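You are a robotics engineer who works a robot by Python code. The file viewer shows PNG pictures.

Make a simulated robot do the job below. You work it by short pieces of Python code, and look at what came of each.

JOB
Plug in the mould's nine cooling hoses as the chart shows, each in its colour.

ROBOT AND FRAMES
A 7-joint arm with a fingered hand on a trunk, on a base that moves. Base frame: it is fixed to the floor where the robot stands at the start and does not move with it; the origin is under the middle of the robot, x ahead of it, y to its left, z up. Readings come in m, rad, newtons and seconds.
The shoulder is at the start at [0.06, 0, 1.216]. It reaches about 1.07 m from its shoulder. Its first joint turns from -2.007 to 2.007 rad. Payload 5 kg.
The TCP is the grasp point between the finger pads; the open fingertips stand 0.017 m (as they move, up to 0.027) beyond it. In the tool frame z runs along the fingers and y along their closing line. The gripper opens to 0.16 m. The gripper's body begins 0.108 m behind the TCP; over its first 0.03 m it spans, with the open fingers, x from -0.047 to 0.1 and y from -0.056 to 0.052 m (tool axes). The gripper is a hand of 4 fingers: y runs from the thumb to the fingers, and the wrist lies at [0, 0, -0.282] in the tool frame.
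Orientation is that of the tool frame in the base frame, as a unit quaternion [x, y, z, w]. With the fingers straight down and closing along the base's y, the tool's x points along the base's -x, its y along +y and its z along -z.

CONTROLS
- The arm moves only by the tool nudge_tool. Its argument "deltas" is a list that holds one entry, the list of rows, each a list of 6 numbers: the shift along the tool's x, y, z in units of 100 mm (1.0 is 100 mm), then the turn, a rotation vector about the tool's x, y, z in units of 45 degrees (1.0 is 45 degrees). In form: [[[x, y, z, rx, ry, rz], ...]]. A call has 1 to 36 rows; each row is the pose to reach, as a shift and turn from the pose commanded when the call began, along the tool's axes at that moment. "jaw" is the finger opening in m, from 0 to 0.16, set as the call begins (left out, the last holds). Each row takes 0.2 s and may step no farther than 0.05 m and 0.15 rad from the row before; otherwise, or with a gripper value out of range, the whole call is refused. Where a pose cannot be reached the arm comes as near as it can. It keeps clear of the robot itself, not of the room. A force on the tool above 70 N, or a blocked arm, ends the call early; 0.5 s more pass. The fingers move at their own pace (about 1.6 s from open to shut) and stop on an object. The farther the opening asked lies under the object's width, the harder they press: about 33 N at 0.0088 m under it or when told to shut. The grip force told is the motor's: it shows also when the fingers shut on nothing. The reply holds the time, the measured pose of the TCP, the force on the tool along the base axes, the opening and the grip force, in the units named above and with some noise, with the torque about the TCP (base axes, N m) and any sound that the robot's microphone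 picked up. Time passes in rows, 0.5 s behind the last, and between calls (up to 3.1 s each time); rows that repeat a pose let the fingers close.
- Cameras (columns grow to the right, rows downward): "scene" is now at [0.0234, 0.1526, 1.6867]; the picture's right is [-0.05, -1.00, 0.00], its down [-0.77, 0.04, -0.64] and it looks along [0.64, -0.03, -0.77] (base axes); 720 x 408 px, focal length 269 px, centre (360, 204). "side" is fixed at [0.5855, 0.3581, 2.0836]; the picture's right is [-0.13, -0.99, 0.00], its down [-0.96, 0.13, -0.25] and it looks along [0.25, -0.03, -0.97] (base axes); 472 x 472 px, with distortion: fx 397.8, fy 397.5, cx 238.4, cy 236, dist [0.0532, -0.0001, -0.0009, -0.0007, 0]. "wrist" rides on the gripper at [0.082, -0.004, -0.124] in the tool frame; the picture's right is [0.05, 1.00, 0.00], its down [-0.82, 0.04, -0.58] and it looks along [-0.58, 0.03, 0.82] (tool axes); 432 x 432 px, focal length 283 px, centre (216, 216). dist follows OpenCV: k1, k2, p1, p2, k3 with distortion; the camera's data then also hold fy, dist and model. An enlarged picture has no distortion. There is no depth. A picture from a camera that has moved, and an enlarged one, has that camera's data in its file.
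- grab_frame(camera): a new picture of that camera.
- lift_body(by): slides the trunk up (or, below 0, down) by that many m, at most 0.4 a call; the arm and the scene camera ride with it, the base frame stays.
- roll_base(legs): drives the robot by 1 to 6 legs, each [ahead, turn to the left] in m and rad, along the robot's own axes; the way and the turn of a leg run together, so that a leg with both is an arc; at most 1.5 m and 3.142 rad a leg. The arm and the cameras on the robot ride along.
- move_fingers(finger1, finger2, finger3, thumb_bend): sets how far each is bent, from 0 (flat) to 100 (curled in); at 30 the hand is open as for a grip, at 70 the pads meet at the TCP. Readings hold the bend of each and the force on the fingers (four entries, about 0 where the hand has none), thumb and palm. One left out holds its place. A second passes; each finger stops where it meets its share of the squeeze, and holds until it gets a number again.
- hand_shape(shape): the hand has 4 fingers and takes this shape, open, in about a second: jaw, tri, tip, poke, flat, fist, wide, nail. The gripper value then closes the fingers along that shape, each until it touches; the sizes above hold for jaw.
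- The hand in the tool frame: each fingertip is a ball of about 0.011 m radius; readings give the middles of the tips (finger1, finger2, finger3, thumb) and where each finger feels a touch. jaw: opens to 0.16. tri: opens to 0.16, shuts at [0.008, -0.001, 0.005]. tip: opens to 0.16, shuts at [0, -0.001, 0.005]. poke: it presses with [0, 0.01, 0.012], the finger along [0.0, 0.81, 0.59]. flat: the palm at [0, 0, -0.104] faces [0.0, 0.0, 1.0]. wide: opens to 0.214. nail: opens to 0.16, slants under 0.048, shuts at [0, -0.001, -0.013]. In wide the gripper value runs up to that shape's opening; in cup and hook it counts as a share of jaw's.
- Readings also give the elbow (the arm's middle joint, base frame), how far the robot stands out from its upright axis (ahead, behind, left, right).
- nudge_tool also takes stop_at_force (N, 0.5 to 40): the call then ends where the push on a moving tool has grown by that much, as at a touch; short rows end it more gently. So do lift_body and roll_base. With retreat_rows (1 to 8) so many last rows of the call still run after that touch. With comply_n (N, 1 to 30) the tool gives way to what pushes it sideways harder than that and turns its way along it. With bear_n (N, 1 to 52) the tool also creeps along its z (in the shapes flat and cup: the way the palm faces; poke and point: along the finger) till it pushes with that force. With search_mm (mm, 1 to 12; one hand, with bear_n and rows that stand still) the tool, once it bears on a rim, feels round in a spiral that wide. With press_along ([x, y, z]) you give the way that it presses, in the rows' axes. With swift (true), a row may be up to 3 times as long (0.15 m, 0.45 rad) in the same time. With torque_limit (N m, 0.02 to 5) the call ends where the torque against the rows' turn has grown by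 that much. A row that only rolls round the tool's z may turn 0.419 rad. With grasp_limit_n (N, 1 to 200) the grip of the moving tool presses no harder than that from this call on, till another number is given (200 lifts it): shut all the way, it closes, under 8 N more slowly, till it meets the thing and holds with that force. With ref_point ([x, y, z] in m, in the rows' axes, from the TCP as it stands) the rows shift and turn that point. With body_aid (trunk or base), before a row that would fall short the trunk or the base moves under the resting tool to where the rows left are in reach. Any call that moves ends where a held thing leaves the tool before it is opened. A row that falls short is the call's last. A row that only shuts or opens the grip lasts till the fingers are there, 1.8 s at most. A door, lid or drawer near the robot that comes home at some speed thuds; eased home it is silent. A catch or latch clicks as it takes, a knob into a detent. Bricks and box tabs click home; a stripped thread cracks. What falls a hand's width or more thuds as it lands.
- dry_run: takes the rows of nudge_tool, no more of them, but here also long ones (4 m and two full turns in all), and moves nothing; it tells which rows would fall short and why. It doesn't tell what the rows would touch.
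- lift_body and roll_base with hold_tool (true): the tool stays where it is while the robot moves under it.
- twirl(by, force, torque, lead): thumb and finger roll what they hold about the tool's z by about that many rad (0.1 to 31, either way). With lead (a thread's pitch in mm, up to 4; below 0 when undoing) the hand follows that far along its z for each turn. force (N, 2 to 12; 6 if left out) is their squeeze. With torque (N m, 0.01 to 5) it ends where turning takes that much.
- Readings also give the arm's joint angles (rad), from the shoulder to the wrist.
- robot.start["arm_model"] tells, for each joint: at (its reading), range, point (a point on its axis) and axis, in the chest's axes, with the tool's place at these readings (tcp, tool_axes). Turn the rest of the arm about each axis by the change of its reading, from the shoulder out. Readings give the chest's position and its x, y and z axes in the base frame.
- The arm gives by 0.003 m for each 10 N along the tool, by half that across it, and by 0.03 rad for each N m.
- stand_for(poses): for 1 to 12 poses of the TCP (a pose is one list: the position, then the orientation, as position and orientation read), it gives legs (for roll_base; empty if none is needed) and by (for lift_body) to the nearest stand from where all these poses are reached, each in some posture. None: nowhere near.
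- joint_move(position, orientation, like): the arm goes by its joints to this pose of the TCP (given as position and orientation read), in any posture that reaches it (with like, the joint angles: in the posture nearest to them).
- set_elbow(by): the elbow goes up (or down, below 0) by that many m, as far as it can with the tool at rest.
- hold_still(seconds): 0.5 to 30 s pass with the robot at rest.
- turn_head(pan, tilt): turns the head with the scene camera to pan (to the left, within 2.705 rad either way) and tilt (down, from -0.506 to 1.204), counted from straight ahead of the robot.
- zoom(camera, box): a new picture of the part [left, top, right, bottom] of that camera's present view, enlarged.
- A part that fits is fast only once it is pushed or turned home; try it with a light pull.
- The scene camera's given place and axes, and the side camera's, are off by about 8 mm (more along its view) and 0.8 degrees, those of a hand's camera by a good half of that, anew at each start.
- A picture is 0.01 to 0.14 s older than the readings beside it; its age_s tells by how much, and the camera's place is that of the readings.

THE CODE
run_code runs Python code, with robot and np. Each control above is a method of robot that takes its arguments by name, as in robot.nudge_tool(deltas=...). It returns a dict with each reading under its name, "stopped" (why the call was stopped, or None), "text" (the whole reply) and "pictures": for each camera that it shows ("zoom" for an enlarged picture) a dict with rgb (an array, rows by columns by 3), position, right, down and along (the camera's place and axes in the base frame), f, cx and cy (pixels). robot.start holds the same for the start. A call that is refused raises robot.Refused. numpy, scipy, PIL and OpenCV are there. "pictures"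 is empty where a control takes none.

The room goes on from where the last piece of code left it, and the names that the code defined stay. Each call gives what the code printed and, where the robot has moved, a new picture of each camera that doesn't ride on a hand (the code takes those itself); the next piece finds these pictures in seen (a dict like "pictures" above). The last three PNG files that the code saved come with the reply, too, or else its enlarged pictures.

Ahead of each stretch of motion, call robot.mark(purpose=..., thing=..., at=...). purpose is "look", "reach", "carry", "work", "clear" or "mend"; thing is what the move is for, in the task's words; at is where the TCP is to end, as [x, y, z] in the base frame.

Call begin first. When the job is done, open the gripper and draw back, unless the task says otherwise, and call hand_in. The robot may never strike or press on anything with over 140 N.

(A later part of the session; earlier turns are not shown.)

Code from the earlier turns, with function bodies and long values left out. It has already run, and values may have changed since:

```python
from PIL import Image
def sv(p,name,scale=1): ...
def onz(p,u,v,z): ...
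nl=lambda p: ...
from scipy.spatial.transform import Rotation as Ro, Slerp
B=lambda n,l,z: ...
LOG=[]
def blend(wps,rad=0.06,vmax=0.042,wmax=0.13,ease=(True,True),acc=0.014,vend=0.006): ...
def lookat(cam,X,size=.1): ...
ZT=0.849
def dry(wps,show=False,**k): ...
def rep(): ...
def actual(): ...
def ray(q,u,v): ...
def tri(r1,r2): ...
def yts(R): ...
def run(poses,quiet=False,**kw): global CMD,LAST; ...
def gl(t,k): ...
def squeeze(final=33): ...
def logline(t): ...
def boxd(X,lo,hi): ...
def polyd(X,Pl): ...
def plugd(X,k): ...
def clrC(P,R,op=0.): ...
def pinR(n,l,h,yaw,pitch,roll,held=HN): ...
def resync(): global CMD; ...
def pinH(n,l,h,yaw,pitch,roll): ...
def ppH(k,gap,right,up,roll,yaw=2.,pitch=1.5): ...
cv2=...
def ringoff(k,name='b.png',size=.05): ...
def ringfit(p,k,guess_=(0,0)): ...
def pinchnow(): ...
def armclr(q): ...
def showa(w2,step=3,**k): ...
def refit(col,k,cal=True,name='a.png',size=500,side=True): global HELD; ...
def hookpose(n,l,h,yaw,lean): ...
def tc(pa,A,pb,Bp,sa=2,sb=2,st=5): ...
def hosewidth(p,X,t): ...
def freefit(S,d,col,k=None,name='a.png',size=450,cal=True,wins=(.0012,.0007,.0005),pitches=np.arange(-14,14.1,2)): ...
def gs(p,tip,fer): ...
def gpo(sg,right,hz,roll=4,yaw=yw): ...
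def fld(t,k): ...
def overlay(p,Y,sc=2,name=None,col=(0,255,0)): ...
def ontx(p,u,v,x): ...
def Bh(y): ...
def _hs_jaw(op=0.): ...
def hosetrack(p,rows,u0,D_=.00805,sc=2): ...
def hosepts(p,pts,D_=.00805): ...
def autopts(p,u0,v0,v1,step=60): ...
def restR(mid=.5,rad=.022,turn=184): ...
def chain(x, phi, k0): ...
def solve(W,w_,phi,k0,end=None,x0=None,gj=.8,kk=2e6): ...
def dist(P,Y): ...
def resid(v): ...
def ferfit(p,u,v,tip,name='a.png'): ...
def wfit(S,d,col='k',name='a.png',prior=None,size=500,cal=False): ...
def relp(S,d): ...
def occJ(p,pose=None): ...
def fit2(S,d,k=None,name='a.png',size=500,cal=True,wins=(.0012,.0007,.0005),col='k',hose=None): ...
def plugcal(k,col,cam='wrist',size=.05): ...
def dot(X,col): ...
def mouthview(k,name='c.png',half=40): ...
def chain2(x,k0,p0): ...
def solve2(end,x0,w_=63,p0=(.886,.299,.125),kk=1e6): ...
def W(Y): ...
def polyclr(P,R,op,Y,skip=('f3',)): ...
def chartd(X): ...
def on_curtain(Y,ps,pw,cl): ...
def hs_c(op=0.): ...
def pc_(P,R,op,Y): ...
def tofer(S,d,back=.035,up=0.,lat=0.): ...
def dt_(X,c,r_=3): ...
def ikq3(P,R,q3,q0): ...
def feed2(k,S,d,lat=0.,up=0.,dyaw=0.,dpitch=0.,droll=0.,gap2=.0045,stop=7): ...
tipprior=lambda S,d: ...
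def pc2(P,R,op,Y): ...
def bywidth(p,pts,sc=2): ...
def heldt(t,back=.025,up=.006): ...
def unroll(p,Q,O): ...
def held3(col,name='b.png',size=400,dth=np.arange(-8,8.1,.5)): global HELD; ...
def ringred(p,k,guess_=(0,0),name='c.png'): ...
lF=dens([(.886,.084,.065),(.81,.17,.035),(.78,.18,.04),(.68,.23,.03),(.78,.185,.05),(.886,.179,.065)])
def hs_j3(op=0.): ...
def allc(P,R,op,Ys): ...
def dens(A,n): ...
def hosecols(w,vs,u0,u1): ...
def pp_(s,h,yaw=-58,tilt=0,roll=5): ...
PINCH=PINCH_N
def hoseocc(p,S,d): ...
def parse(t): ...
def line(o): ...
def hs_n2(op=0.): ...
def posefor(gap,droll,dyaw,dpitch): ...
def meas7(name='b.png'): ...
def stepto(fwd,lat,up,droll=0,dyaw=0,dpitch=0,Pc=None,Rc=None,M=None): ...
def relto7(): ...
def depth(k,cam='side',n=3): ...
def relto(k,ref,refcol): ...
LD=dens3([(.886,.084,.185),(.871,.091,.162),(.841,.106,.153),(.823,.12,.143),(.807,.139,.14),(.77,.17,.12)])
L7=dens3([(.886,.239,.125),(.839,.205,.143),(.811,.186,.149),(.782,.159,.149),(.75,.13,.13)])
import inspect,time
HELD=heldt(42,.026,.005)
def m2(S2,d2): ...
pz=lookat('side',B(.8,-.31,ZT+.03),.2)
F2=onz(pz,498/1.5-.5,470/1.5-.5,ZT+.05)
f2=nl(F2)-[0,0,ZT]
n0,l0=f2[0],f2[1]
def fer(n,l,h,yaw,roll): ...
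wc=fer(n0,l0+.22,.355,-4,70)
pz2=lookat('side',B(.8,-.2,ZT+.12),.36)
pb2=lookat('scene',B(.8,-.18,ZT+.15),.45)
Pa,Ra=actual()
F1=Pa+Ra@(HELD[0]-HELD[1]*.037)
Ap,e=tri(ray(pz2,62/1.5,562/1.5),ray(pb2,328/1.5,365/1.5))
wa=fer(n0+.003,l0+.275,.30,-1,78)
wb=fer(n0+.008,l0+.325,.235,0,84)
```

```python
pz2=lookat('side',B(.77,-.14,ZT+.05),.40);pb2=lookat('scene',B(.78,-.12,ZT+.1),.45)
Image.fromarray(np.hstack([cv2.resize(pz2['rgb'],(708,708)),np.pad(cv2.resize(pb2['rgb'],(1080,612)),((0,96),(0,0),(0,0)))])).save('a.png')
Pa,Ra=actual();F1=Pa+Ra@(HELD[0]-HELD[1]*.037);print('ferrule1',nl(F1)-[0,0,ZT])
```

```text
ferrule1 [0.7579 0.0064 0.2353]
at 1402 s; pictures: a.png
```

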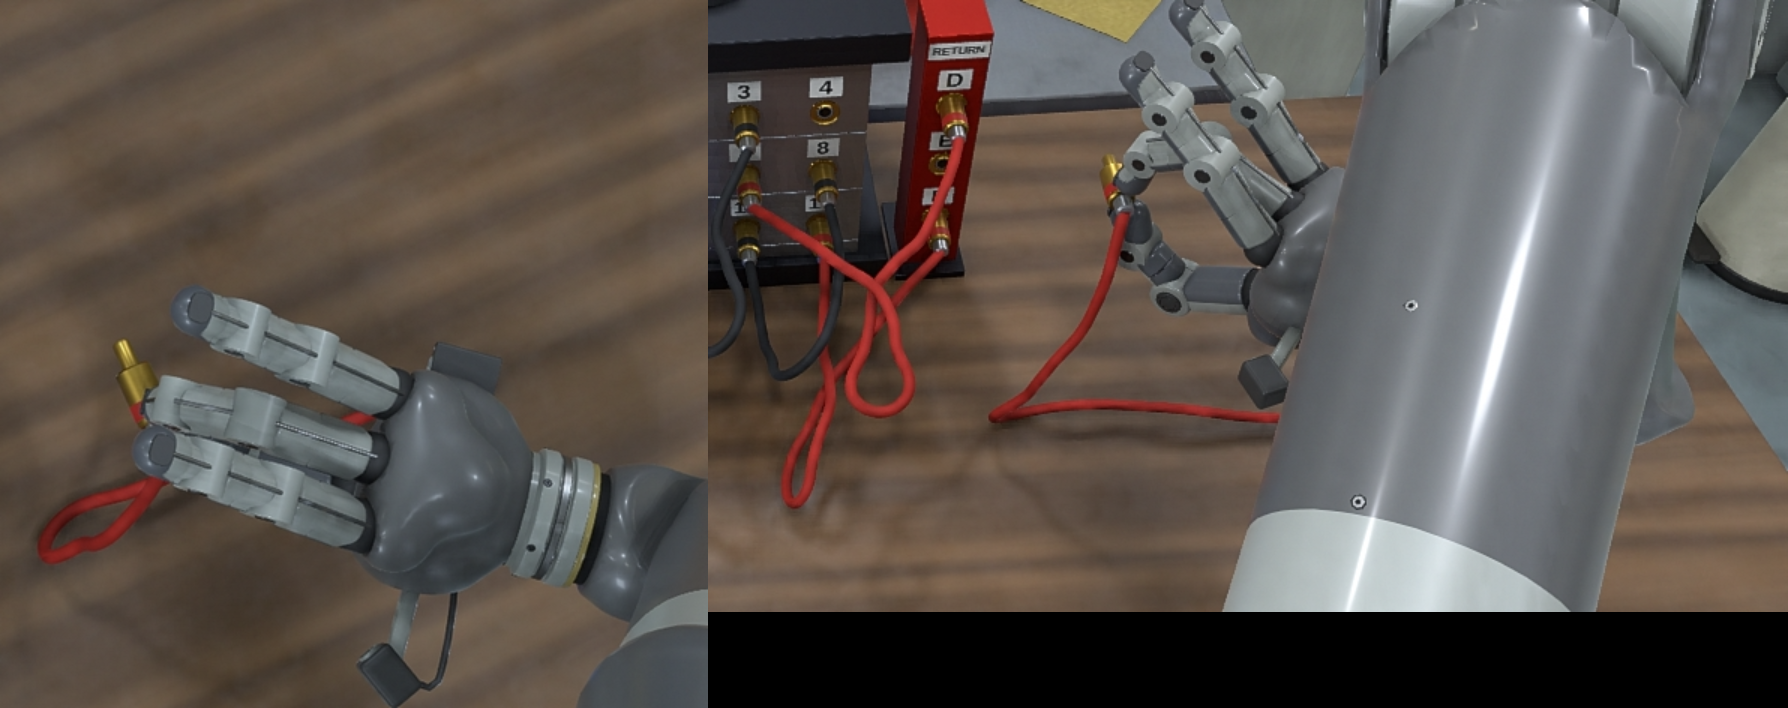

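```python
Ap,e=tri(ray(pz2,45/1.5,552/1.5),ray(pb2,284/1.5,416/1.5));print('apex',nl(Ap)-[0,0,ZT],e)
print(nl(onz(pz2,355/1.5,418/1.5,ZT+.012))-[0,0,ZT],nl(onz(pb2,(1275-708)/1.5,418/1.5,ZT+.012))-[0,0,ZT])
pz3=lookat('side',B(.77,-.2,ZT+.01),.16)
pb3=lookat('scene',B(.77,-.02,ZT+.05),.25)
Image.fromarray(np.hstack([cv2.resize(pz3['rgb'],(708,708)),np.pad(cv2.resize(pb3['rgb'],(1080,612)),((0,96),(0,0),(0,0)))])).save('a.png')
```

```text
apex [0.7481 0.0658 0.0268] 0.001393320633454949
[ 0.7402 -0.1314  0.012 ] [ 0.7383 -0.1537  0.012 ]
at 1402 s; pictures: a.png
```

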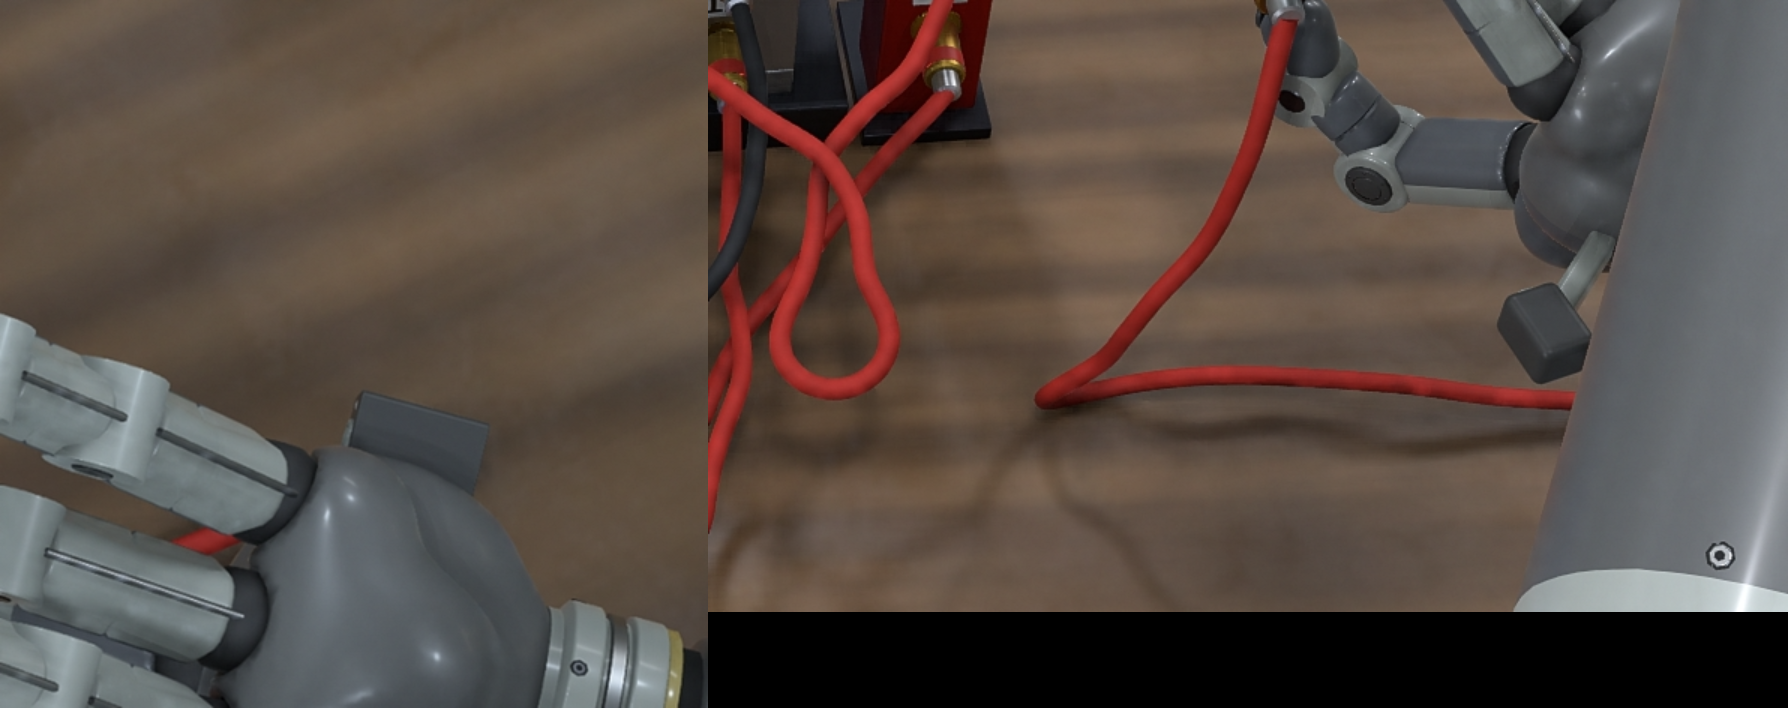

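```python
def parse(t):
    o={}
    for l in t.split('\n'):
        if ':' in l:
            k,v=l.split(':',1);o[k]=v.strip()
    return o
for t in LOG:
    o=parse(t)
    try: tt=float(o['time'])
    except: continue
    if 1185<tt<1300:
        P=np.array(eval(o['position']));R=Ro.from_quat(eval(o['orientation'])).as_matrix()
        print(tt,(nl(P+R@PINCH)-[0,0,ZT]).round(3),[float(x) for x in yts(R)],o['finger_gap'],o['grasp_force'],o.get('shape'),o.get('heard',''))
```

```text
1189.2 [0.569 0.426 0.301] [124.7, 6.1, 5.2] 0.1296 28.5 fingers 
1193.9 [0.876 0.454 0.192] [-0.8, 5.9, -3.4] 0.1297 28.9 fingers 
1196.3 [0.9   0.452 0.193] [-1.3, 5.6, -3.3] 0.13 28.9 fingers 
1197.7 [0.88  0.453 0.183] [-1.9, 19.2, -2.6] 0.0171 0.0 nail 
1198.8 [0.878 0.45  0.183] [-1.9, 19.2, -2.9] 0.0066 24.8 nail 
1199.8 [0.878 0.45  0.183] [-1.9, 19.2, -2.9] 0.1296 16.5 fingers 
1201.1 [0.888 0.454 0.185] [-1.8, 18.8, -3.3] 0.1318 37.3 fingers snap
1203.2 [0.85  0.447 0.231] [-2.1, 17.4, -1.3] 0.0264 0.1 nail 
1207.6 [ 0.859 -0.07   0.264] [105.9, -9.8, 3.3] 0.0509 0.0 nail 
1209.8 [ 0.858 -0.069  0.116] [105.8, -9.9, 3.3] 0.0509 0.1 nail 
1211.7 [ 0.936 -0.138  0.067] [109.7, -14.8, 2.7] 0.0943 0.1 nail 
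1212.7 [ 0.934 -0.136  0.04 ] [109.7, -14.8, 2.6] 0.0943 0.1 nail 
1215.2 [ 0.846 -0.177  0.039] [110.0, -14.8, 2.3] 0.0943 0.1 nail 
1216.9 [ 0.877 -0.165  0.019] [137.6, 5.1, 3.7] 0.0292 0.0 nail 
1218.1 [ 0.879 -0.16   0.013] [137.5, 5.0, 3.4] 0.0289 0.1 nail 
1219.6 [ 0.878 -0.161  0.014] [137.5, 5.0, 3.5] 0.0128 11.1 nail 
1220.5 [ 0.878 -0.161  0.023] [137.3, 5.1, 3.6] 0.0121 11.3 nail 
1221.7 [ 0.878 -0.161  0.023] [137.3, 5.1, 3.6] 0.0087 32.9 nail 
1222.6 [ 0.878 -0.161  0.023] [137.3, 5.1, 3.6] 0.1315 27.2 fingers 
1226.1 [ 0.649 -0.011  0.27 ] [64.7, 4.0, 16.9] 0.133 26.6 fingers 
1230.3 [0.866 0.079 0.186] [2.9, 5.5, 52.0] 0.1329 26.4 fingers 
1233.8 [0.884 0.08  0.19 ] [0.9, 0.9, 52.0] 0.1329 26.8 fingers 
1235.4 [0.897 0.08  0.188] [1.0, 0.8, 52.0] 0.1328 26.4 fingers 
1237.2 [0.906 0.079 0.188] [1.1, 0.6, 51.7] 0.1328 29.1 fingers snap
1239.7 [0.882 0.03  0.213] [4.0, 5.0, 48.6] 0.0281 0.0 nail 
1241.9 [ 0.721 -0.107  0.12 ] [25.3, 38.1, 4.4] 0.0279 0.2 nail 
1243.9 [ 0.729 -0.052  0.024] [-3.8, 43.8, 3.7] 0.0279 0.2 nail 
1246.0 [ 0.735 -0.054  0.017] [-4.3, 44.1, 3.8] 0.0286 0.1 nail 
1248.3 [ 0.742 -0.053  0.02 ] [-11.9, 43.9, 3.3] 0.0284 0.0 nail 
1250.9 [ 0.757 -0.055  0.067] [-29.7, 44.1, 3.6] 0.0353 0.1 nail 
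1251.9 [ 0.757 -0.055  0.067] [-29.7, 44.1, 3.5] 0.1595 0.0 jaw 
1255.4 [0.807 0.067 0.076] [16.1, -4.9, 35.3] 0.0362 0.2 jaw 
1256.6 [0.795 0.1   0.048] [7.9, -10.2, 34.1] 0.0279 0.2 jaw 
1257.5 [0.796 0.09  0.049] [7.9, -10.3, 34.1] 0.0279 0.1 jaw 
1259.3 [0.796 0.088 0.05 ] [7.9, -10.3, 34.1] 0.0 5.5 jaw 
1260.6 [0.796 0.088 0.05 ] [7.9, -10.3, 34.1] 0.0178 0.0 fingers 
1263.4 [0.739 0.001 0.084] [-62.2, -0.3, 10.1] 0.0177 0.0 fingers 
1265.1 [ 0.76  -0.045  0.115] [-58.2, 2.7, 6.3] 0.0171 0.0 fingers 
1268.3 [ 0.777 -0.005  0.044] [-58.0, -6.2, 5.1] 0.0171 0.1 fingers 
1269.8 [ 0.777 -0.005  0.044] [-58.0, -6.3, 5.2] 0.0314 0.1 jaw 
1271.9 [ 0.812 -0.051  0.095] [-80.0, 11.9, 4.1] 0.0308 0.0 jaw 
1272.8 [ 0.812 -0.051  0.095] [-80.0, 11.8, 4.0] 0.1597 0.0 nail 
1274.5 [ 0.83  -0.077  0.035] [-96.0, 22.4, 1.4] 0.0719 0.0 nail 
1275.9 [ 0.832 -0.076  0.025] [-96.0, 21.9, 3.7] 0.0299 0.1 nail 
1277.1 [ 0.84  -0.081  0.014] [-96.9, 21.8, 2.6] 0.03 0.2 nail 
1278.4 [ 0.84  -0.082  0.016] [-96.9, 21.8, 2.6] 0.0132 5.6 nail 
1280.7 [ 0.837 -0.083  0.021] [-46.1, 44.7, 5.9] 0.0093 6.5 nail 
1281.9 [ 0.836 -0.083  0.019] [-45.1, 44.9, 3.9] 0.1309 6.6 fingers 
1283.2 [ 0.835 -0.081  0.016] [-45.0, 44.7, 4.1] 0.0158 0.0 nail 
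1284.3 [ 0.837 -0.084  0.016] [-45.0, 44.7, 4.2] 0.0146 0.1 nail 
1285.3 [ 0.836 -0.083  0.016] [-45.0, 44.6, 4.4] 0.015 0.1 nail 
1286.0 [ 0.836 -0.083  0.016] [-45.0, 44.7, 4.1] 0.0127 11.1 nail 
1287.1 [ 0.835 -0.083  0.033] [-44.9, 44.7, 3.7] 0.0102 5.2 nail 
1288.0 [ 0.835 -0.083  0.033] [-45.0, 44.8, 3.6] 0.1241 3.7 fingers 
1289.0 [ 0.835 -0.083  0.02 ] [-45.2, 43.9, 5.4] 0.126 4.4 fingers 
1290.7 [ 0.835 -0.083  0.016] [-45.2, 43.8, 5.2] 0.0175 0.1 nail 
1292.1 [ 0.835 -0.079  0.015] [-50.8, 42.8, 3.2] 0.0178 0.1 nail 
1293.2 [ 0.837 -0.078  0.016] [-50.6, 42.7, 3.9] 0.0116 13.0 nail 
1294.3 [ 0.836 -0.078  0.029] [-50.8, 42.7, 3.1] 0.0103 10.9 nail 
1295.8 [ 0.837 -0.078  0.029] [-50.7, 42.6, 3.8] 0.0079 33.6 nail 
1296.7 [ 0.837 -0.079  0.026] [-50.8, 42.7, 2.8] 0.1339 27.5 fingers 
1299.8 [0.787 0.168 0.265] [0.4, 41.8, -5.7] 0.1305 26.9 fingers
at 1402 s; pictures: none, as the robot has not moved
```

```python
path=[fer(.763,.014,.212,0,85),fer(.785,.068,.207,0,86),fer(.808,.078,.182,1,88),fer(.822,.068,.150,2,90)]
for P,R in path: print(allc(P,R,0,[LD,L7,lF]))
r=run(dry(path,rad=.02,vmax=.014));rep()
```

```text
((118, 'th-D'), [(113, 'th'), (120, 'thd'), (166, 'thd')])
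((75, 'th-D'), [(58, 'th'), (75, 'thd'), (128, 'thd')])
((51, 'f2-D'), [(28, 'th'), (73, 'thd'), (91, 'thd')])
((40, 'f2-D'), [(28, 'f2'), (86, 'cam'), (62, 'thd')])
t 1405.3 nl [0.8409 0.0721 1.0001] err [-0.3851  0.0713 -4.6   ] F [-0.6  0.7 -1.3] T [ 0.01  0.01 -0.03] gap 0.1342 grip 26.8 q [ 0.31  1.12 -0.3   1.75 -0.49 -2.18  1.12]  
 pinch z 0.9980 ff [0.1, 26.9, 0.0, 0.0, 27.2, 0.0] touch [None, [-0.0018, 0.0056, -0.0043], None, [-0.0018, -0.0108, -0.0049]] tips [[30.1, 127.3, -17.1], [0.7, 13.7, -12.2], [-30.4, 126.0, -17.1], [0.2, -18.8, -13.6]]
at 1406 s; pictures: scene, side
```

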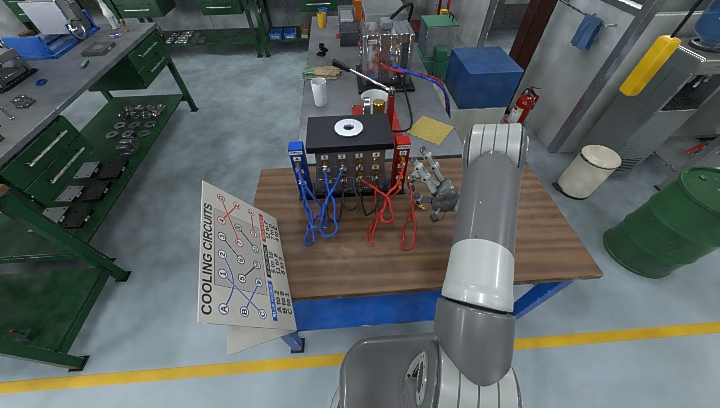

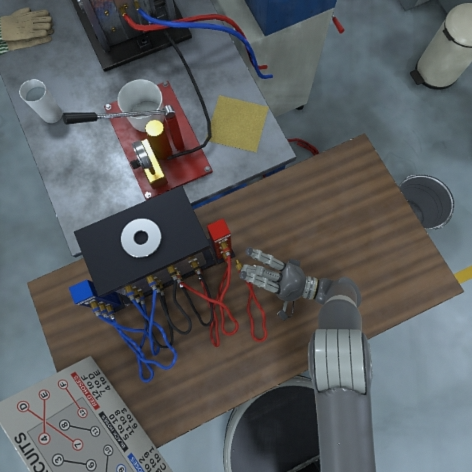

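```python
pz2=lookat('side',B(.77,-.04,ZT+.05),.36);pb2=lookat('scene',B(.78,-.02,ZT+.05),.36)
Image.fromarray(np.hstack([cv2.resize(pz2['rgb'],(708,708)),np.pad(cv2.resize(pb2['rgb'],(1080,612)),((0,96),(0,0),(0,0)))])).save('a.png')
```

```text
at 1406 s; pictures: a.png
```

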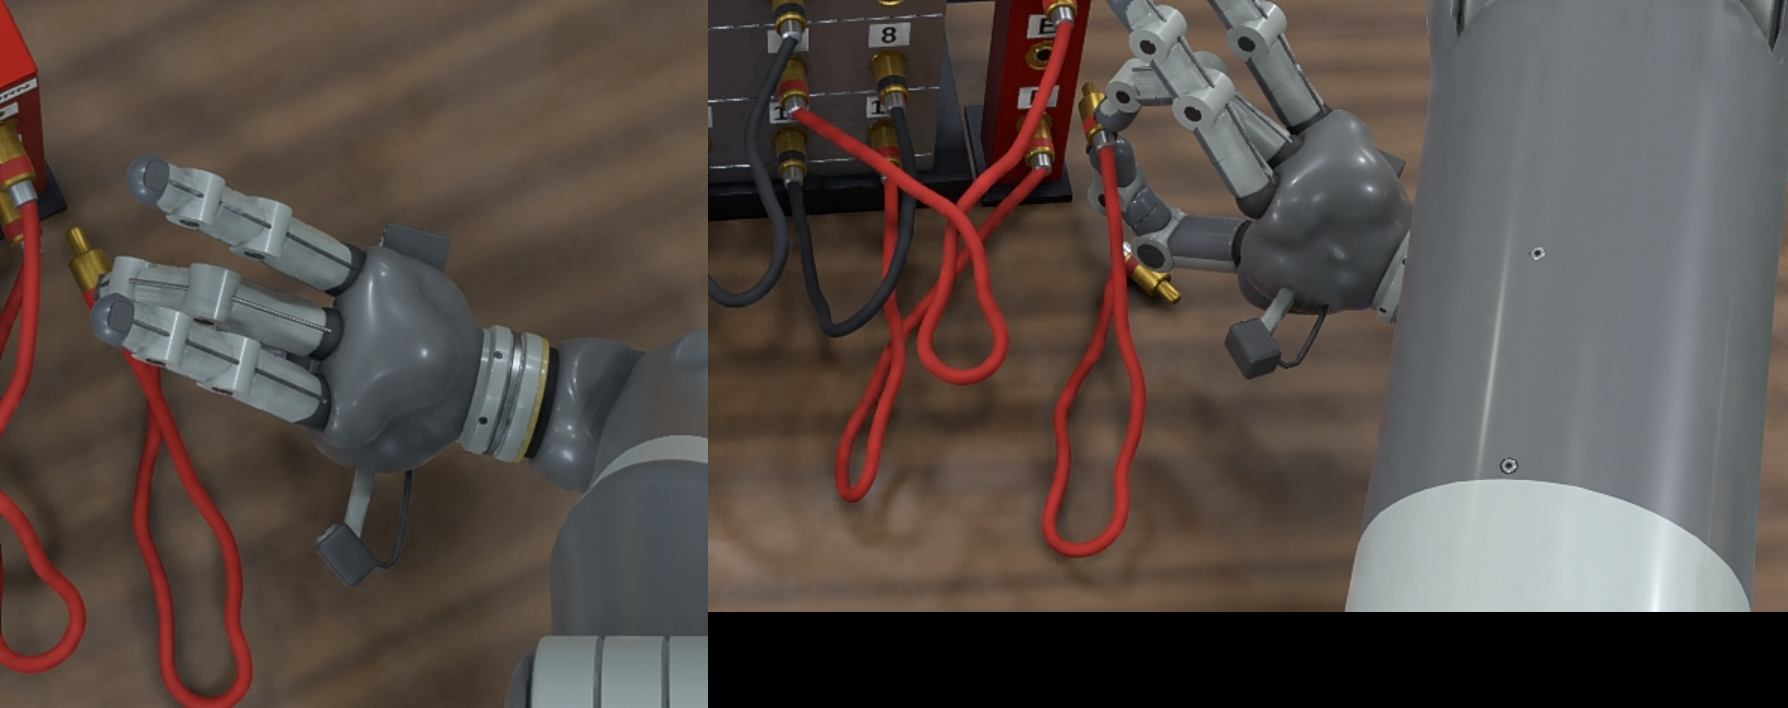

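```python
w1=fer(.78,.0,.20,0,82);w2=fer(.70,-.11,.34,-8,62);w3=fer(.665,-.165,.428,-14,52);w4_=fer(.66,-.175,.468,-14,52)
showa([w1,w2,w3,w4_],step=3,vmax=.03)
robot.mark(purpose='mend',thing='red hose 4-E: lay its free plug where it can be gripped',at=w4_[0].tolist())
ps=dry([w1,w2,w3],vmax=.028)
r=run(ps+blend([ps[-1],w4_],vmax=.011));rep()
```

```text
[0.827 0.053 0.161] [ 0.31  1.09 -0.32  1.77 -0.51 -2.19  1.13  0.  ] (0.452, array([0.56, 0.01, 1.36])) (489, 'cam')
[ 0.789 -0.008  0.21 ] [ 0.33  0.94 -0.47  1.86 -0.59 -2.21  1.12  0.  ] (0.459, array([0.53, 0.01, 1.42])) (548, 'cam')
[ 0.752 -0.06   0.273] [ 0.29  0.77 -0.67  1.95 -0.69 -2.18  1.11  0.  ] (0.461, array([0.5 , 0.03, 1.47])) (606, 'cam')
[ 0.715 -0.111  0.339] [ 0.22  0.62 -0.88  1.97 -0.82 -2.12  1.12  0.  ] (0.461, array([0.46, 0.05, 1.52])) (665, 'cam')
[ 0.685 -0.157  0.41 ] [ 0.13  0.49 -1.09  1.93 -0.97 -2.04  1.15  0.  ] (0.46, array([0.42, 0.07, 1.55])) (724, 'cam')
[ 0.671 -0.181  0.472] [ 0.11  0.41 -1.16  1.83 -1.05 -2.04  1.27  0.  ] (0.462, array([0.39, 0.08, 1.56])) (770, 'cam')
[ 0.671 -0.181  0.472] [ 0.11  0.41 -1.16  1.83 -1.05 -2.04  1.27  0.  ] (0.462, array([0.39, 0.08, 1.56])) (770, 'cam')
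16 every row is in reach
t 1410.2 nl [ 0.6808 -0.1704  1.3155] err [-0.7413  4.2562 -0.8685] F [ 0.2  0.4 -1.9] T [-0.01  0.01  0.  ] gap 0.1342 grip 26.7 q [ 0.09  0.41 -1.19  1.84 -1.04 -2.04  1.26]  
 pinch z 1.3187 ff [0.0, 26.3, 0.1, 0.1, 27.0, 0.0] touch [None, [-0.002, 0.0061, -0.004], None, [-0.001, -0.0103, -0.0049]] tips [[30.1, 127.3, -17.1], [0.7, 13.7, -12.2], [-30.4, 126.0, -17.1], [0.2, -18.8, -13.6]]
at 1410 s; pictures: scene, side
```

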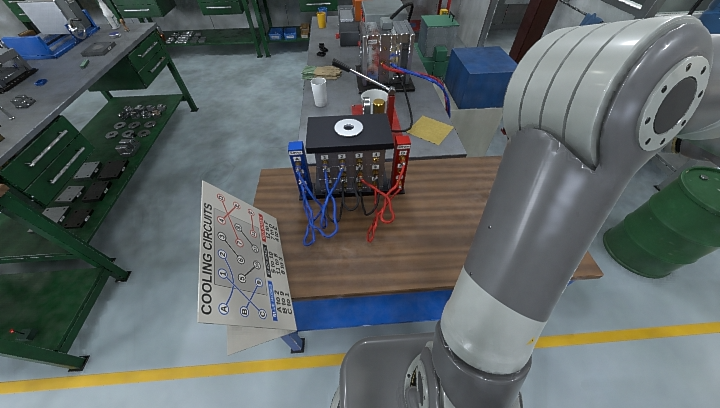

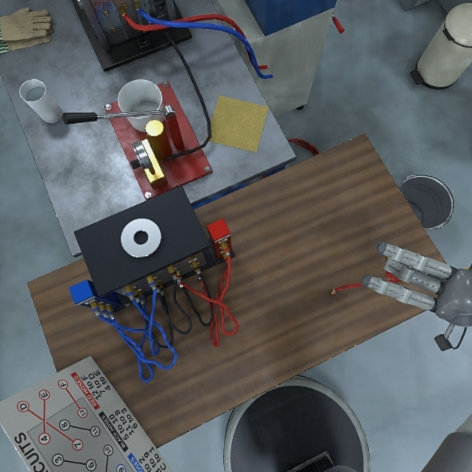

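```python
pz=lookat('side',B(.68,-.16,ZT+.03),.24);pb=lookat('scene',B(.68,-.16,ZT+.03),.3)
Image.fromarray(np.hstack([cv2.resize(pz['rgb'],(708,708)),np.pad(cv2.resize(pb['rgb'],(1080,612)),((0,96),(0,0),(0,0)))])).save('a.png')
```

```text
at 1414 s; pictures: a.png
```

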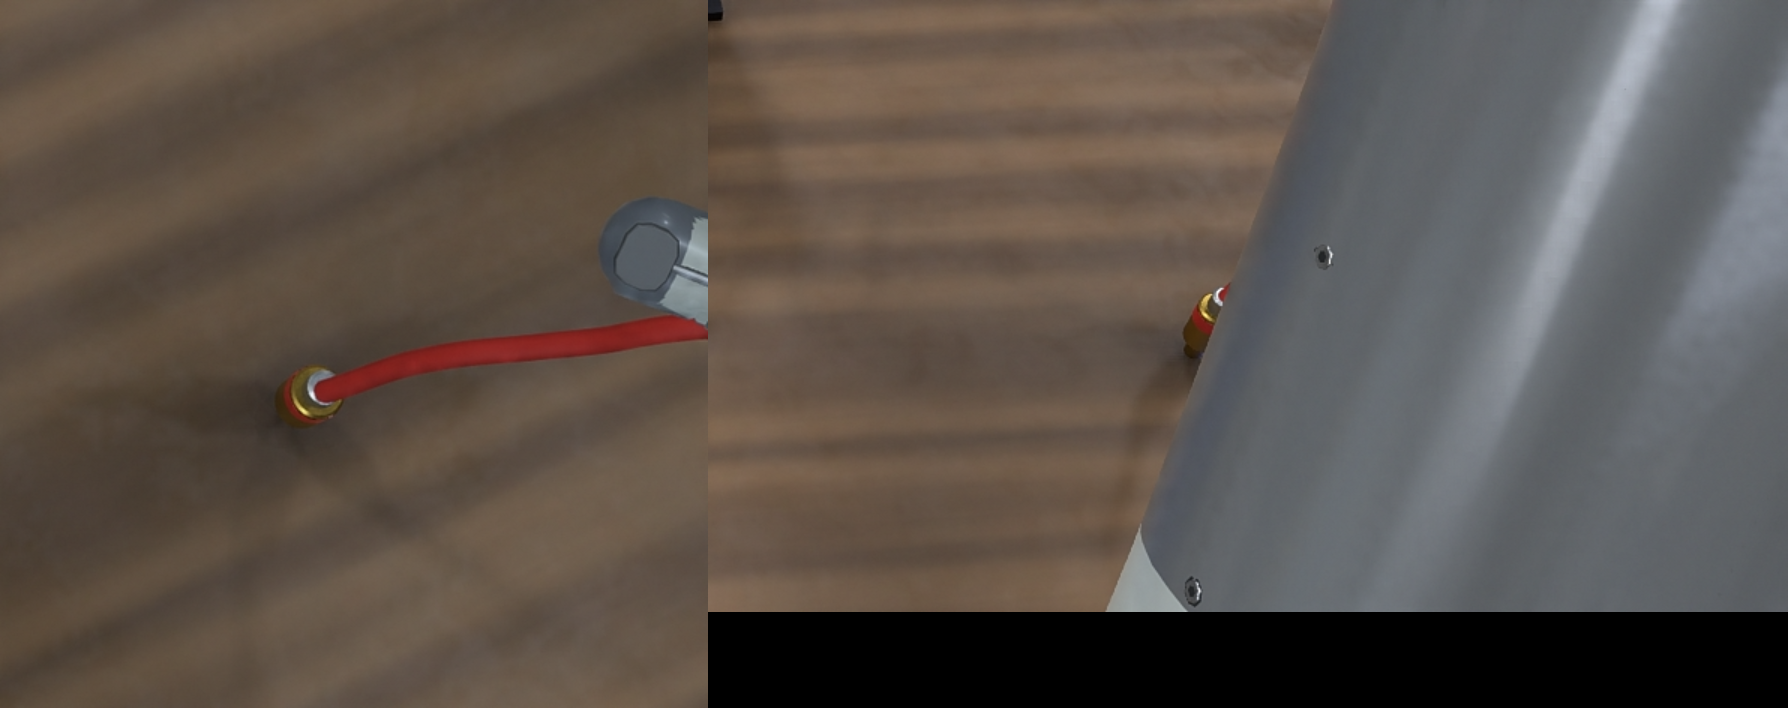

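```python
F2,e=tri(ray(pz,322/1.5-.5,387/1.5-.5),ray(pb,(1222-708)/1.5-.5,294/1.5-.5));f2=nl(F2)-[0,0,ZT];print(f2,e)
T2=onz(pb,(1190-708)/1.5-.5,353/1.5-.5,ZT+.002);print(nl(T2)-[0,0,ZT])
Pa,Ra=actual();F1=Pa+Ra@(HELD[0]-HELD[1]*.037);print('ferrule1',nl(F1)-[0,0,ZT])
```

```text
[ 0.6752 -0.1387  0.0511] 0.0012424480908107458
[ 0.6726 -0.1369  0.002 ]
ferrule1 [ 0.6598 -0.1701  0.4667]
at 1414 s; pictures: none, as the robot has not moved
```

```python
path=[fer(.66,-.185,.479,-14,52),fer(.66,-.203,.477,-14,52),fer(.662,-.198,.464,-14,52)]
r=run(dry(path,rad=.005,vmax=.008));rep()
pz=lookat('side',B(.68,-.16,ZT+.03),.24)
sv(pz,'a.png',1.5)
```

```text
t 1415.5 nl [ 0.6827 -0.1964  1.3108] err [-0.7731  1.2765 -1.5685] F [ 0.1  0.5 -1. ] T [0.03 0.   0.02] gap 0.1342 grip 26.5 q [ 0.2   0.46 -1.11  1.78 -1.   -2.09  1.28]  
 pinch z 1.3146 ff [0.0, 26.4, 0.0, 0.0, 27.0, 0.0] touch [None, [-0.0016, 0.0064, -0.0037], None, [-0.001, -0.0107, -0.0045]] tips [[30.1, 127.3, -17.1], [0.7, 13.7, -12.2], [-30.4, 126.0, -17.1], [0.2, -18.8, -13.6]]
at 1416 s; pictures: scene, side, a.png
```

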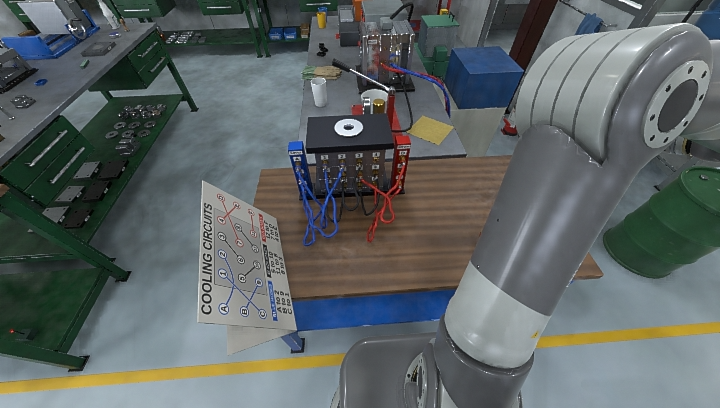

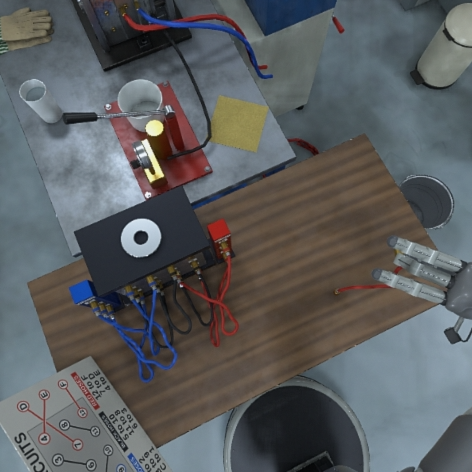

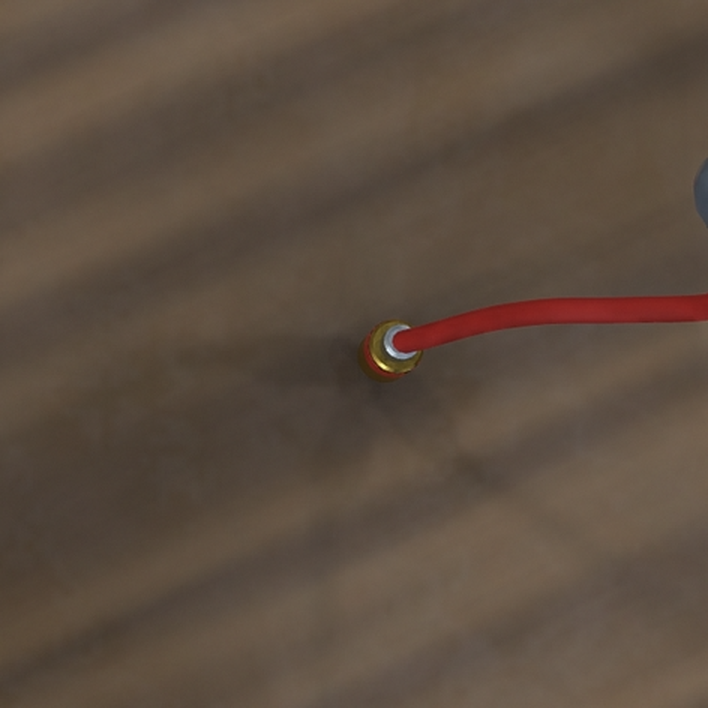

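```python
F2=onz(pz,400/1.5-.5,341/1.5-.5,ZT+.05);f2=nl(F2)-[0,0,ZT];print(f2)
n0,l0=f2[0],f2[1]-.003
path=[fer(n0,l0+.05,.454,-12,55),fer(n0,l0+.11,.402,-10,58),fer(n0,l0+.16,.381,-8,60)]
r=run(dry(path,vmax=.014));rep()
```

```text
[ 0.6771 -0.1704  0.05  ]
t 1419.3 nl [ 0.6985 -0.0099  1.2286] err [ 0.5457  1.4629 -2.0229] F [ 0.4  0.5 -0.1] T [-0.01  0.01 -0.02] gap 0.1342 grip 27.5 q [-0.24  0.37 -1.22  2.23 -1.   -1.89  1.  ]  
 pinch z 1.2301 ff [0.0, 26.5, 0.0, 0.1, 27.0, 0.0] touch [None, [-0.0023, 0.0063, -0.0038], None, [-0.0007, -0.0112, -0.0049]] tips [[30.1, 127.3, -17.1], [0.7, 13.7, -12.2], [-30.4, 126.0, -17.1], [0.2, -18.8, -13.6]]
at 1420 s; pictures: scene, side
```

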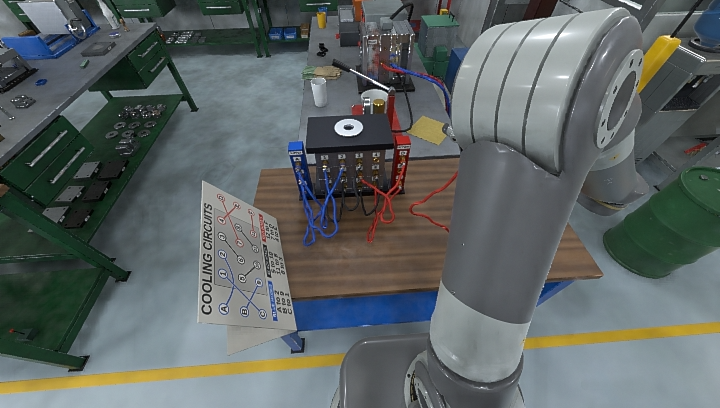

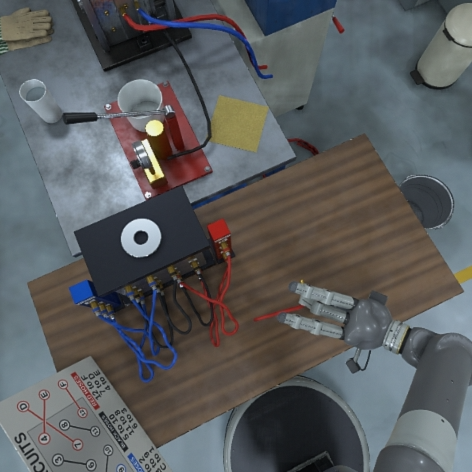

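```python
pz=lookat('side',B(.68,-.1,ZT+.05),.3);pb=lookat('scene',B(.68,-.1,ZT+.05),.3)
Image.fromarray(np.hstack([cv2.resize(pz['rgb'],(708,708)),np.pad(cv2.resize(pb['rgb'],(1080,612)),((0,96),(0,0),(0,0)))])).save('a.png')
Pa,Ra=actual();F1=Pa+Ra@(HELD[0]-HELD[1]*.037);print('ferrule1',nl(F1)-[0,0,ZT])
```

```text
ferrule1 [ 0.6779 -0.0101  0.3791]
at 1421 s; pictures: a.png
```

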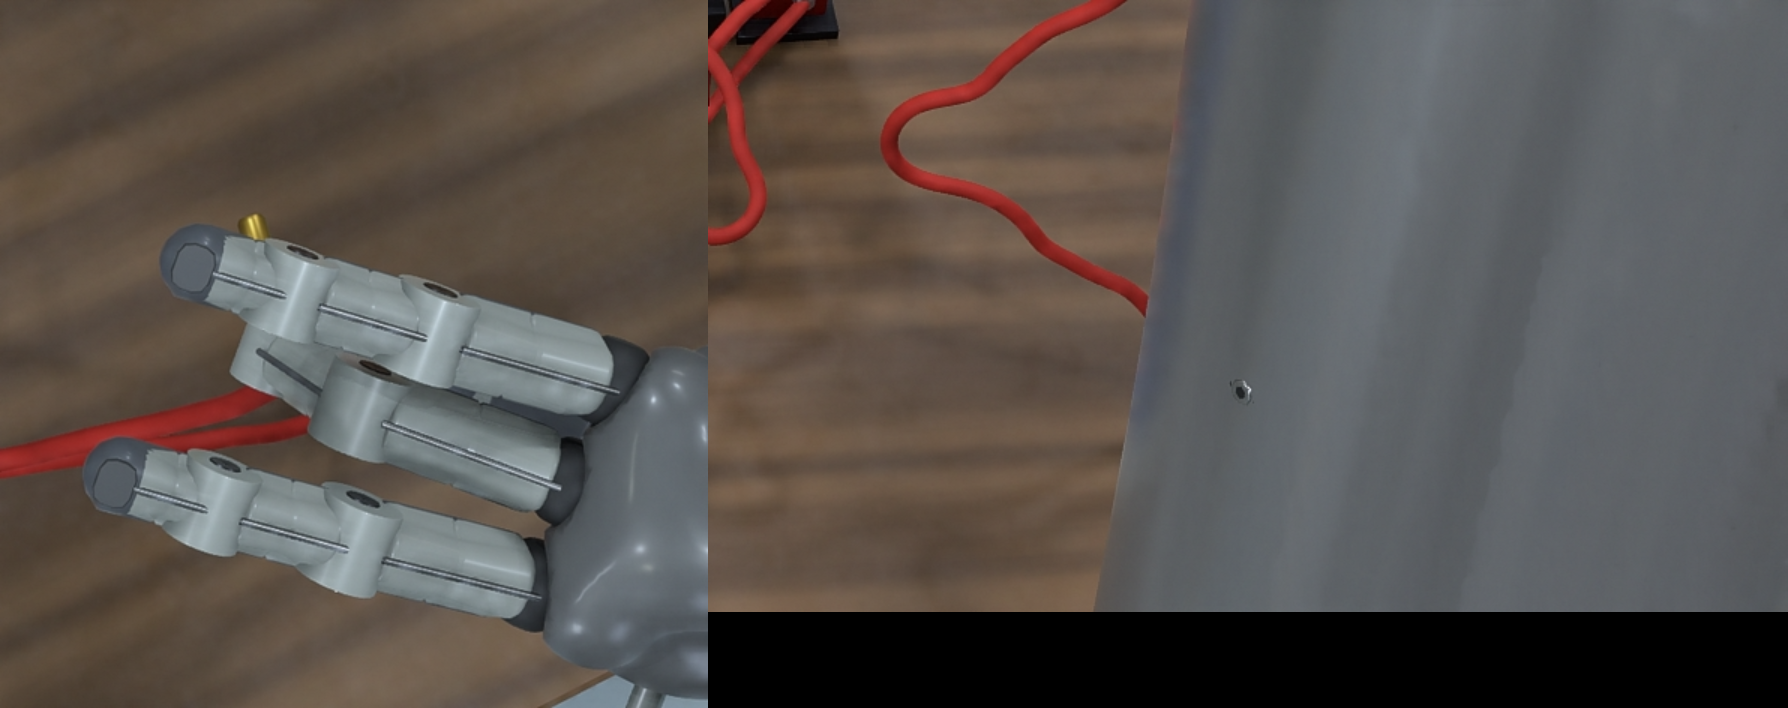

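```python
path=[fer(n0,-.012,.32,-6,62),fer(n0,-.062,.21,-4,62),fer(n0,-.083,.112,0,55)]
for P,R in path: print(allc(P,R,0,[LD,L7,lF]))
r=run(dry(path,vmax=.017,rad=.03));rep()
```

```text
((240, 'th-D'), [(240, 'th'), (226, 'thd'), (314, 'th')])
((158, 'th-bench'), [(221, 'f2'), (207, 'f2'), (272, 'th')])
((68, 'th-bench'), [(195, 'f3'), (163, 'f1'), (248, 'f2')])
t 1425.2 nl [ 0.697  -0.0789  0.9601] err [ 0.2796  1.2211 -0.7296] F [ 0.8  0.5 -0.6] T [-0.01  0.01  0.  ] gap 0.1342 grip 26.3 q [ 0.28  1.07 -0.76  1.96 -0.66 -2.17  0.64]  
 pinch z 0.9630 ff [0.0, 26.6, 0.0, 0.1, 26.9, 0.0] touch [None, [-0.0016, 0.0062, -0.0039], None, [-0.0017, -0.011, -0.0054]] tips [[30.1, 127.3, -17.1], [0.7, 13.7, -12.2], [-30.4, 126.0, -17.1], [0.2, -18.8, -13.6]]
at 1425 s; pictures: scene, side
```

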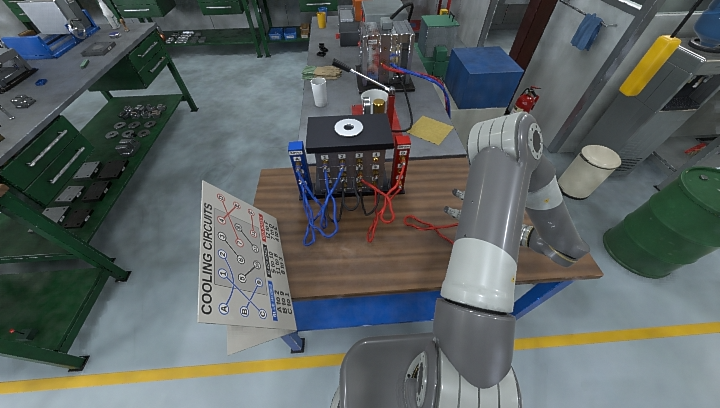

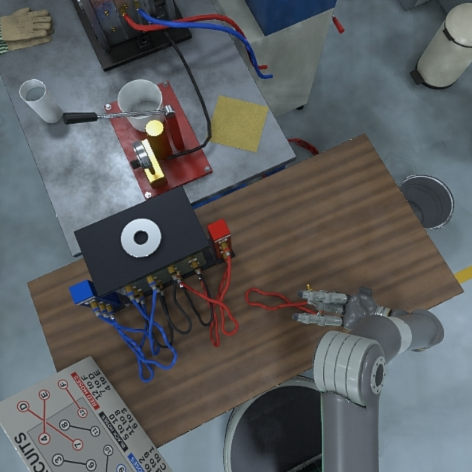

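```python
pz=lookat('side',B(.68,-.02,ZT+.03),.34);pb=lookat('scene',B(.68,-.02,ZT+.03),.34)
Image.fromarray(np.hstack([cv2.resize(pz['rgb'],(708,708)),np.pad(cv2.resize(pb['rgb'],(1080,612)),((0,96),(0,0),(0,0)))])).save('a.png')
Pa,Ra=actual();F1=Pa+Ra@(HELD[0]-HELD[1]*.037);print('ferrule1',nl(F1)-[0,0,ZT])
```

```text
ferrule1 [ 0.6771 -0.0814  0.1113]
at 1425 s; pictures: a.png
```

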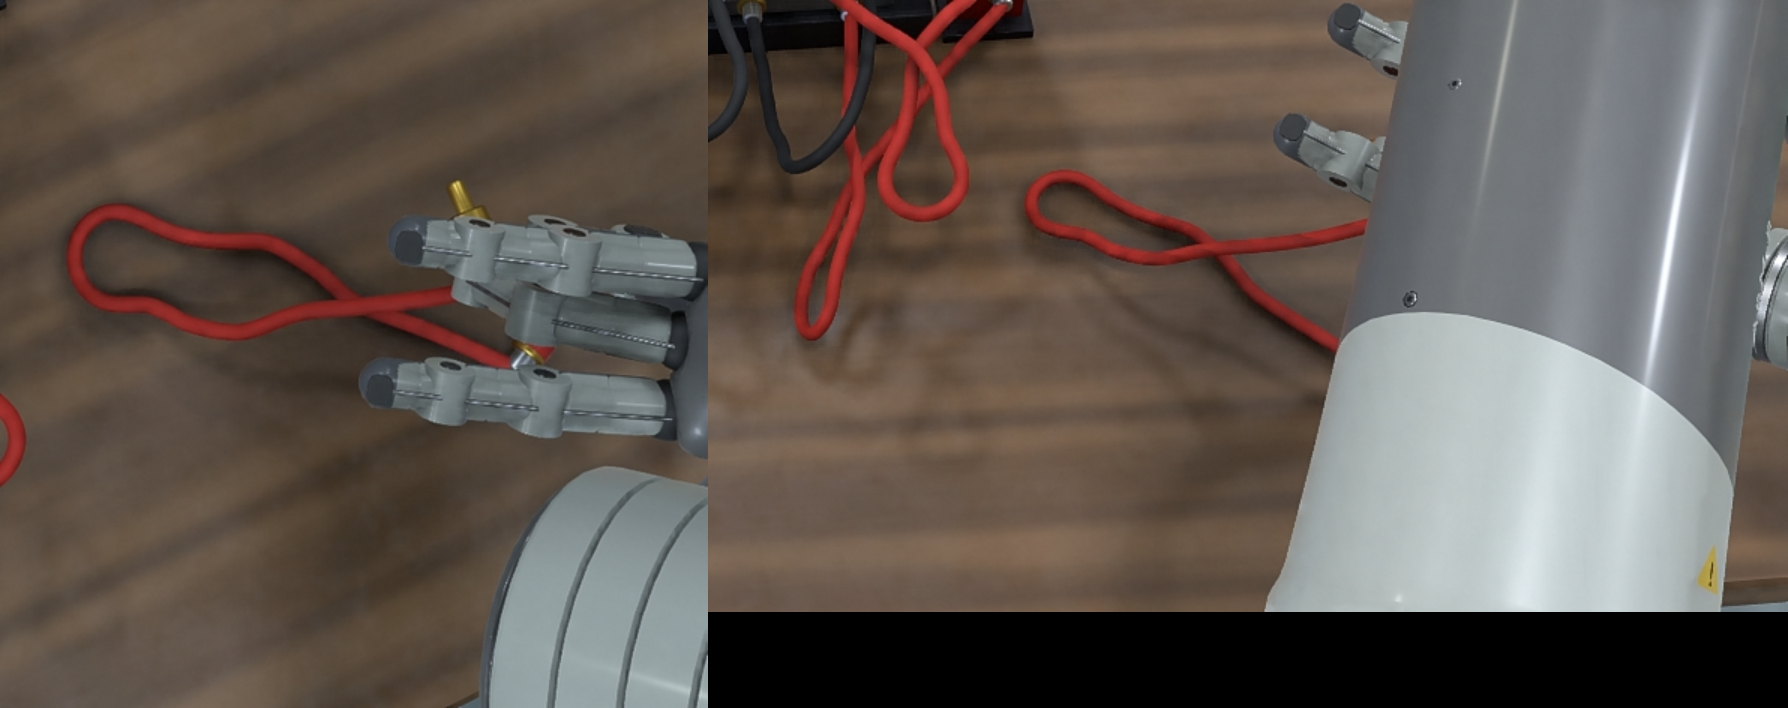

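```python
print(nl(onz(pz,514/1.5,364/1.5,ZT+.009))-[0,0,ZT])
Ap,e=tri(ray(pz,76/1.5,255/1.5),ray(pb,(1031-708)/1.5,205/1.5));print('apex',nl(Ap)-[0,0,ZT],e)
pz3=lookat('side',B(.65,-.11,ZT+.01),.06);sv(pz3,'a.png',1.5)
```

```text
[ 0.6424 -0.0911  0.009 ]
apex [ 0.7835  0.0777 -0.0065] 0.0012622443079467133
at 1425 s; pictures: a.png
```

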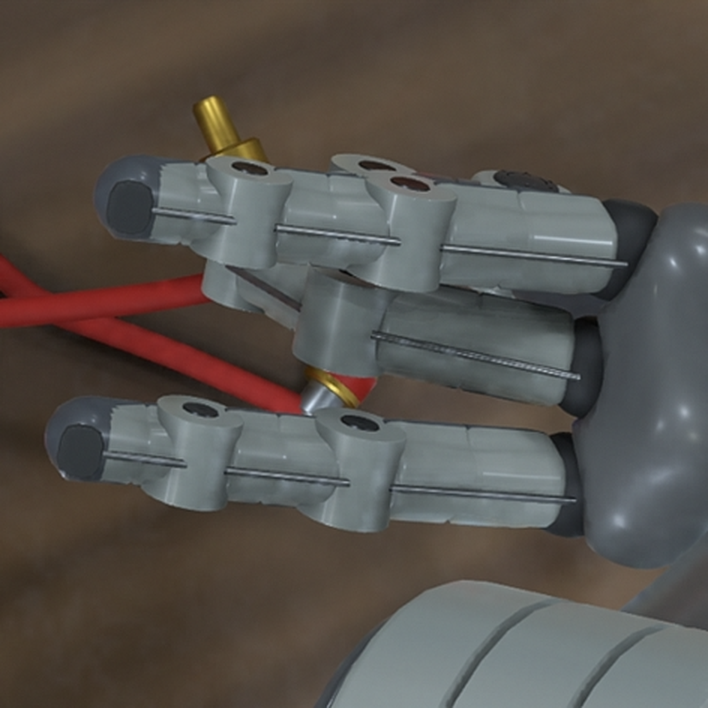

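```python
print(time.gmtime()[3:5])
w1=fer(.675,-.15,.25,-6,52);w2=fer(.665,-.30,.40,-20,45);w3=fer(.66,-.36,.44,-25,42);w4_=fer(.66,-.385,.47,-25,42)
showa([w1,w2,w3,w4_],step=3,vmax=.03)
robot.mark(purpose='mend',thing='red hose 4-E: lay its free plug where it can be gripped',at=w4_[0].tolist())
ps=dry([w1,w2,w3],vmax=.028)
r=run(ps+blend([ps[-1],w4_],vmax=.011));rep()
```

```text
(15, 13)
[ 0.688 -0.094  0.127] [ 0.28  1.05 -0.78  1.96 -0.68 -2.17  0.66  0.  ] (0.451, array([0.55, 0.01, 1.38])) (545, 'f1')
[ 0.687 -0.131  0.202] [ 0.28  0.91 -0.87  1.96 -0.75 -2.16  0.78  0.  ] (0.456, array([0.52, 0.02, 1.43])) (605, 'f1')
[ 0.684 -0.177  0.273] [ 0.28  0.79 -0.96  1.91 -0.81 -2.14  0.91  0.  ] (0.46, array([0.49, 0.02, 1.47])) (676, 'f1')
[ 0.681 -0.237  0.335] [ 0.32  0.73 -1.03  1.8  -0.85 -2.1   1.03  0.  ] (0.464, array([0.47, 0.02, 1.49])) (752, 'f1')
[ 0.676 -0.298  0.395] [ 0.38  0.7  -1.07  1.65 -0.88 -2.06  1.17  0.  ] (0.469, array([0.45, 0.01, 1.5 ])) (822, 'cam')
[ 0.671 -0.366  0.446] [ 0.48  0.71 -1.08  1.44 -0.89 -2.03  1.3   0.  ] (0.476, array([ 0.44, -0.02,  1.5 ])) (894, 'cam')
[ 0.671 -0.391  0.474] [ 0.57  0.73 -1.03  1.3  -0.88 -2.06  1.4   0.  ] (0.481, array([ 0.43, -0.04,  1.49])) (928, 'cam')
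18 every row is in reach
t 1429.8 nl [ 0.6817 -0.3862  1.3148] err [-0.388   1.4639 -2.1299] F [-0.7 -0.2 -1.6] T [ 0.03 -0.05  0.03] gap 0.1342 grip 27.1 q [ 0.56  0.72 -1.04  1.32 -0.87 -2.06  1.4 ]  
 pinch z 1.3206 ff [0.0, 26.4, 0.0, 0.0, 26.7, 0.0] touch [None, [-0.0004, 0.0058, -0.0044], None, [-0.0017, -0.0108, -0.004]] tips [[30.1, 127.3, -17.1], [0.7, 12.9, -12.0], [-30.4, 126.0, -17.1], [0.1, -20.0, -13.5]]
at 1430 s; pictures: scene, side
```

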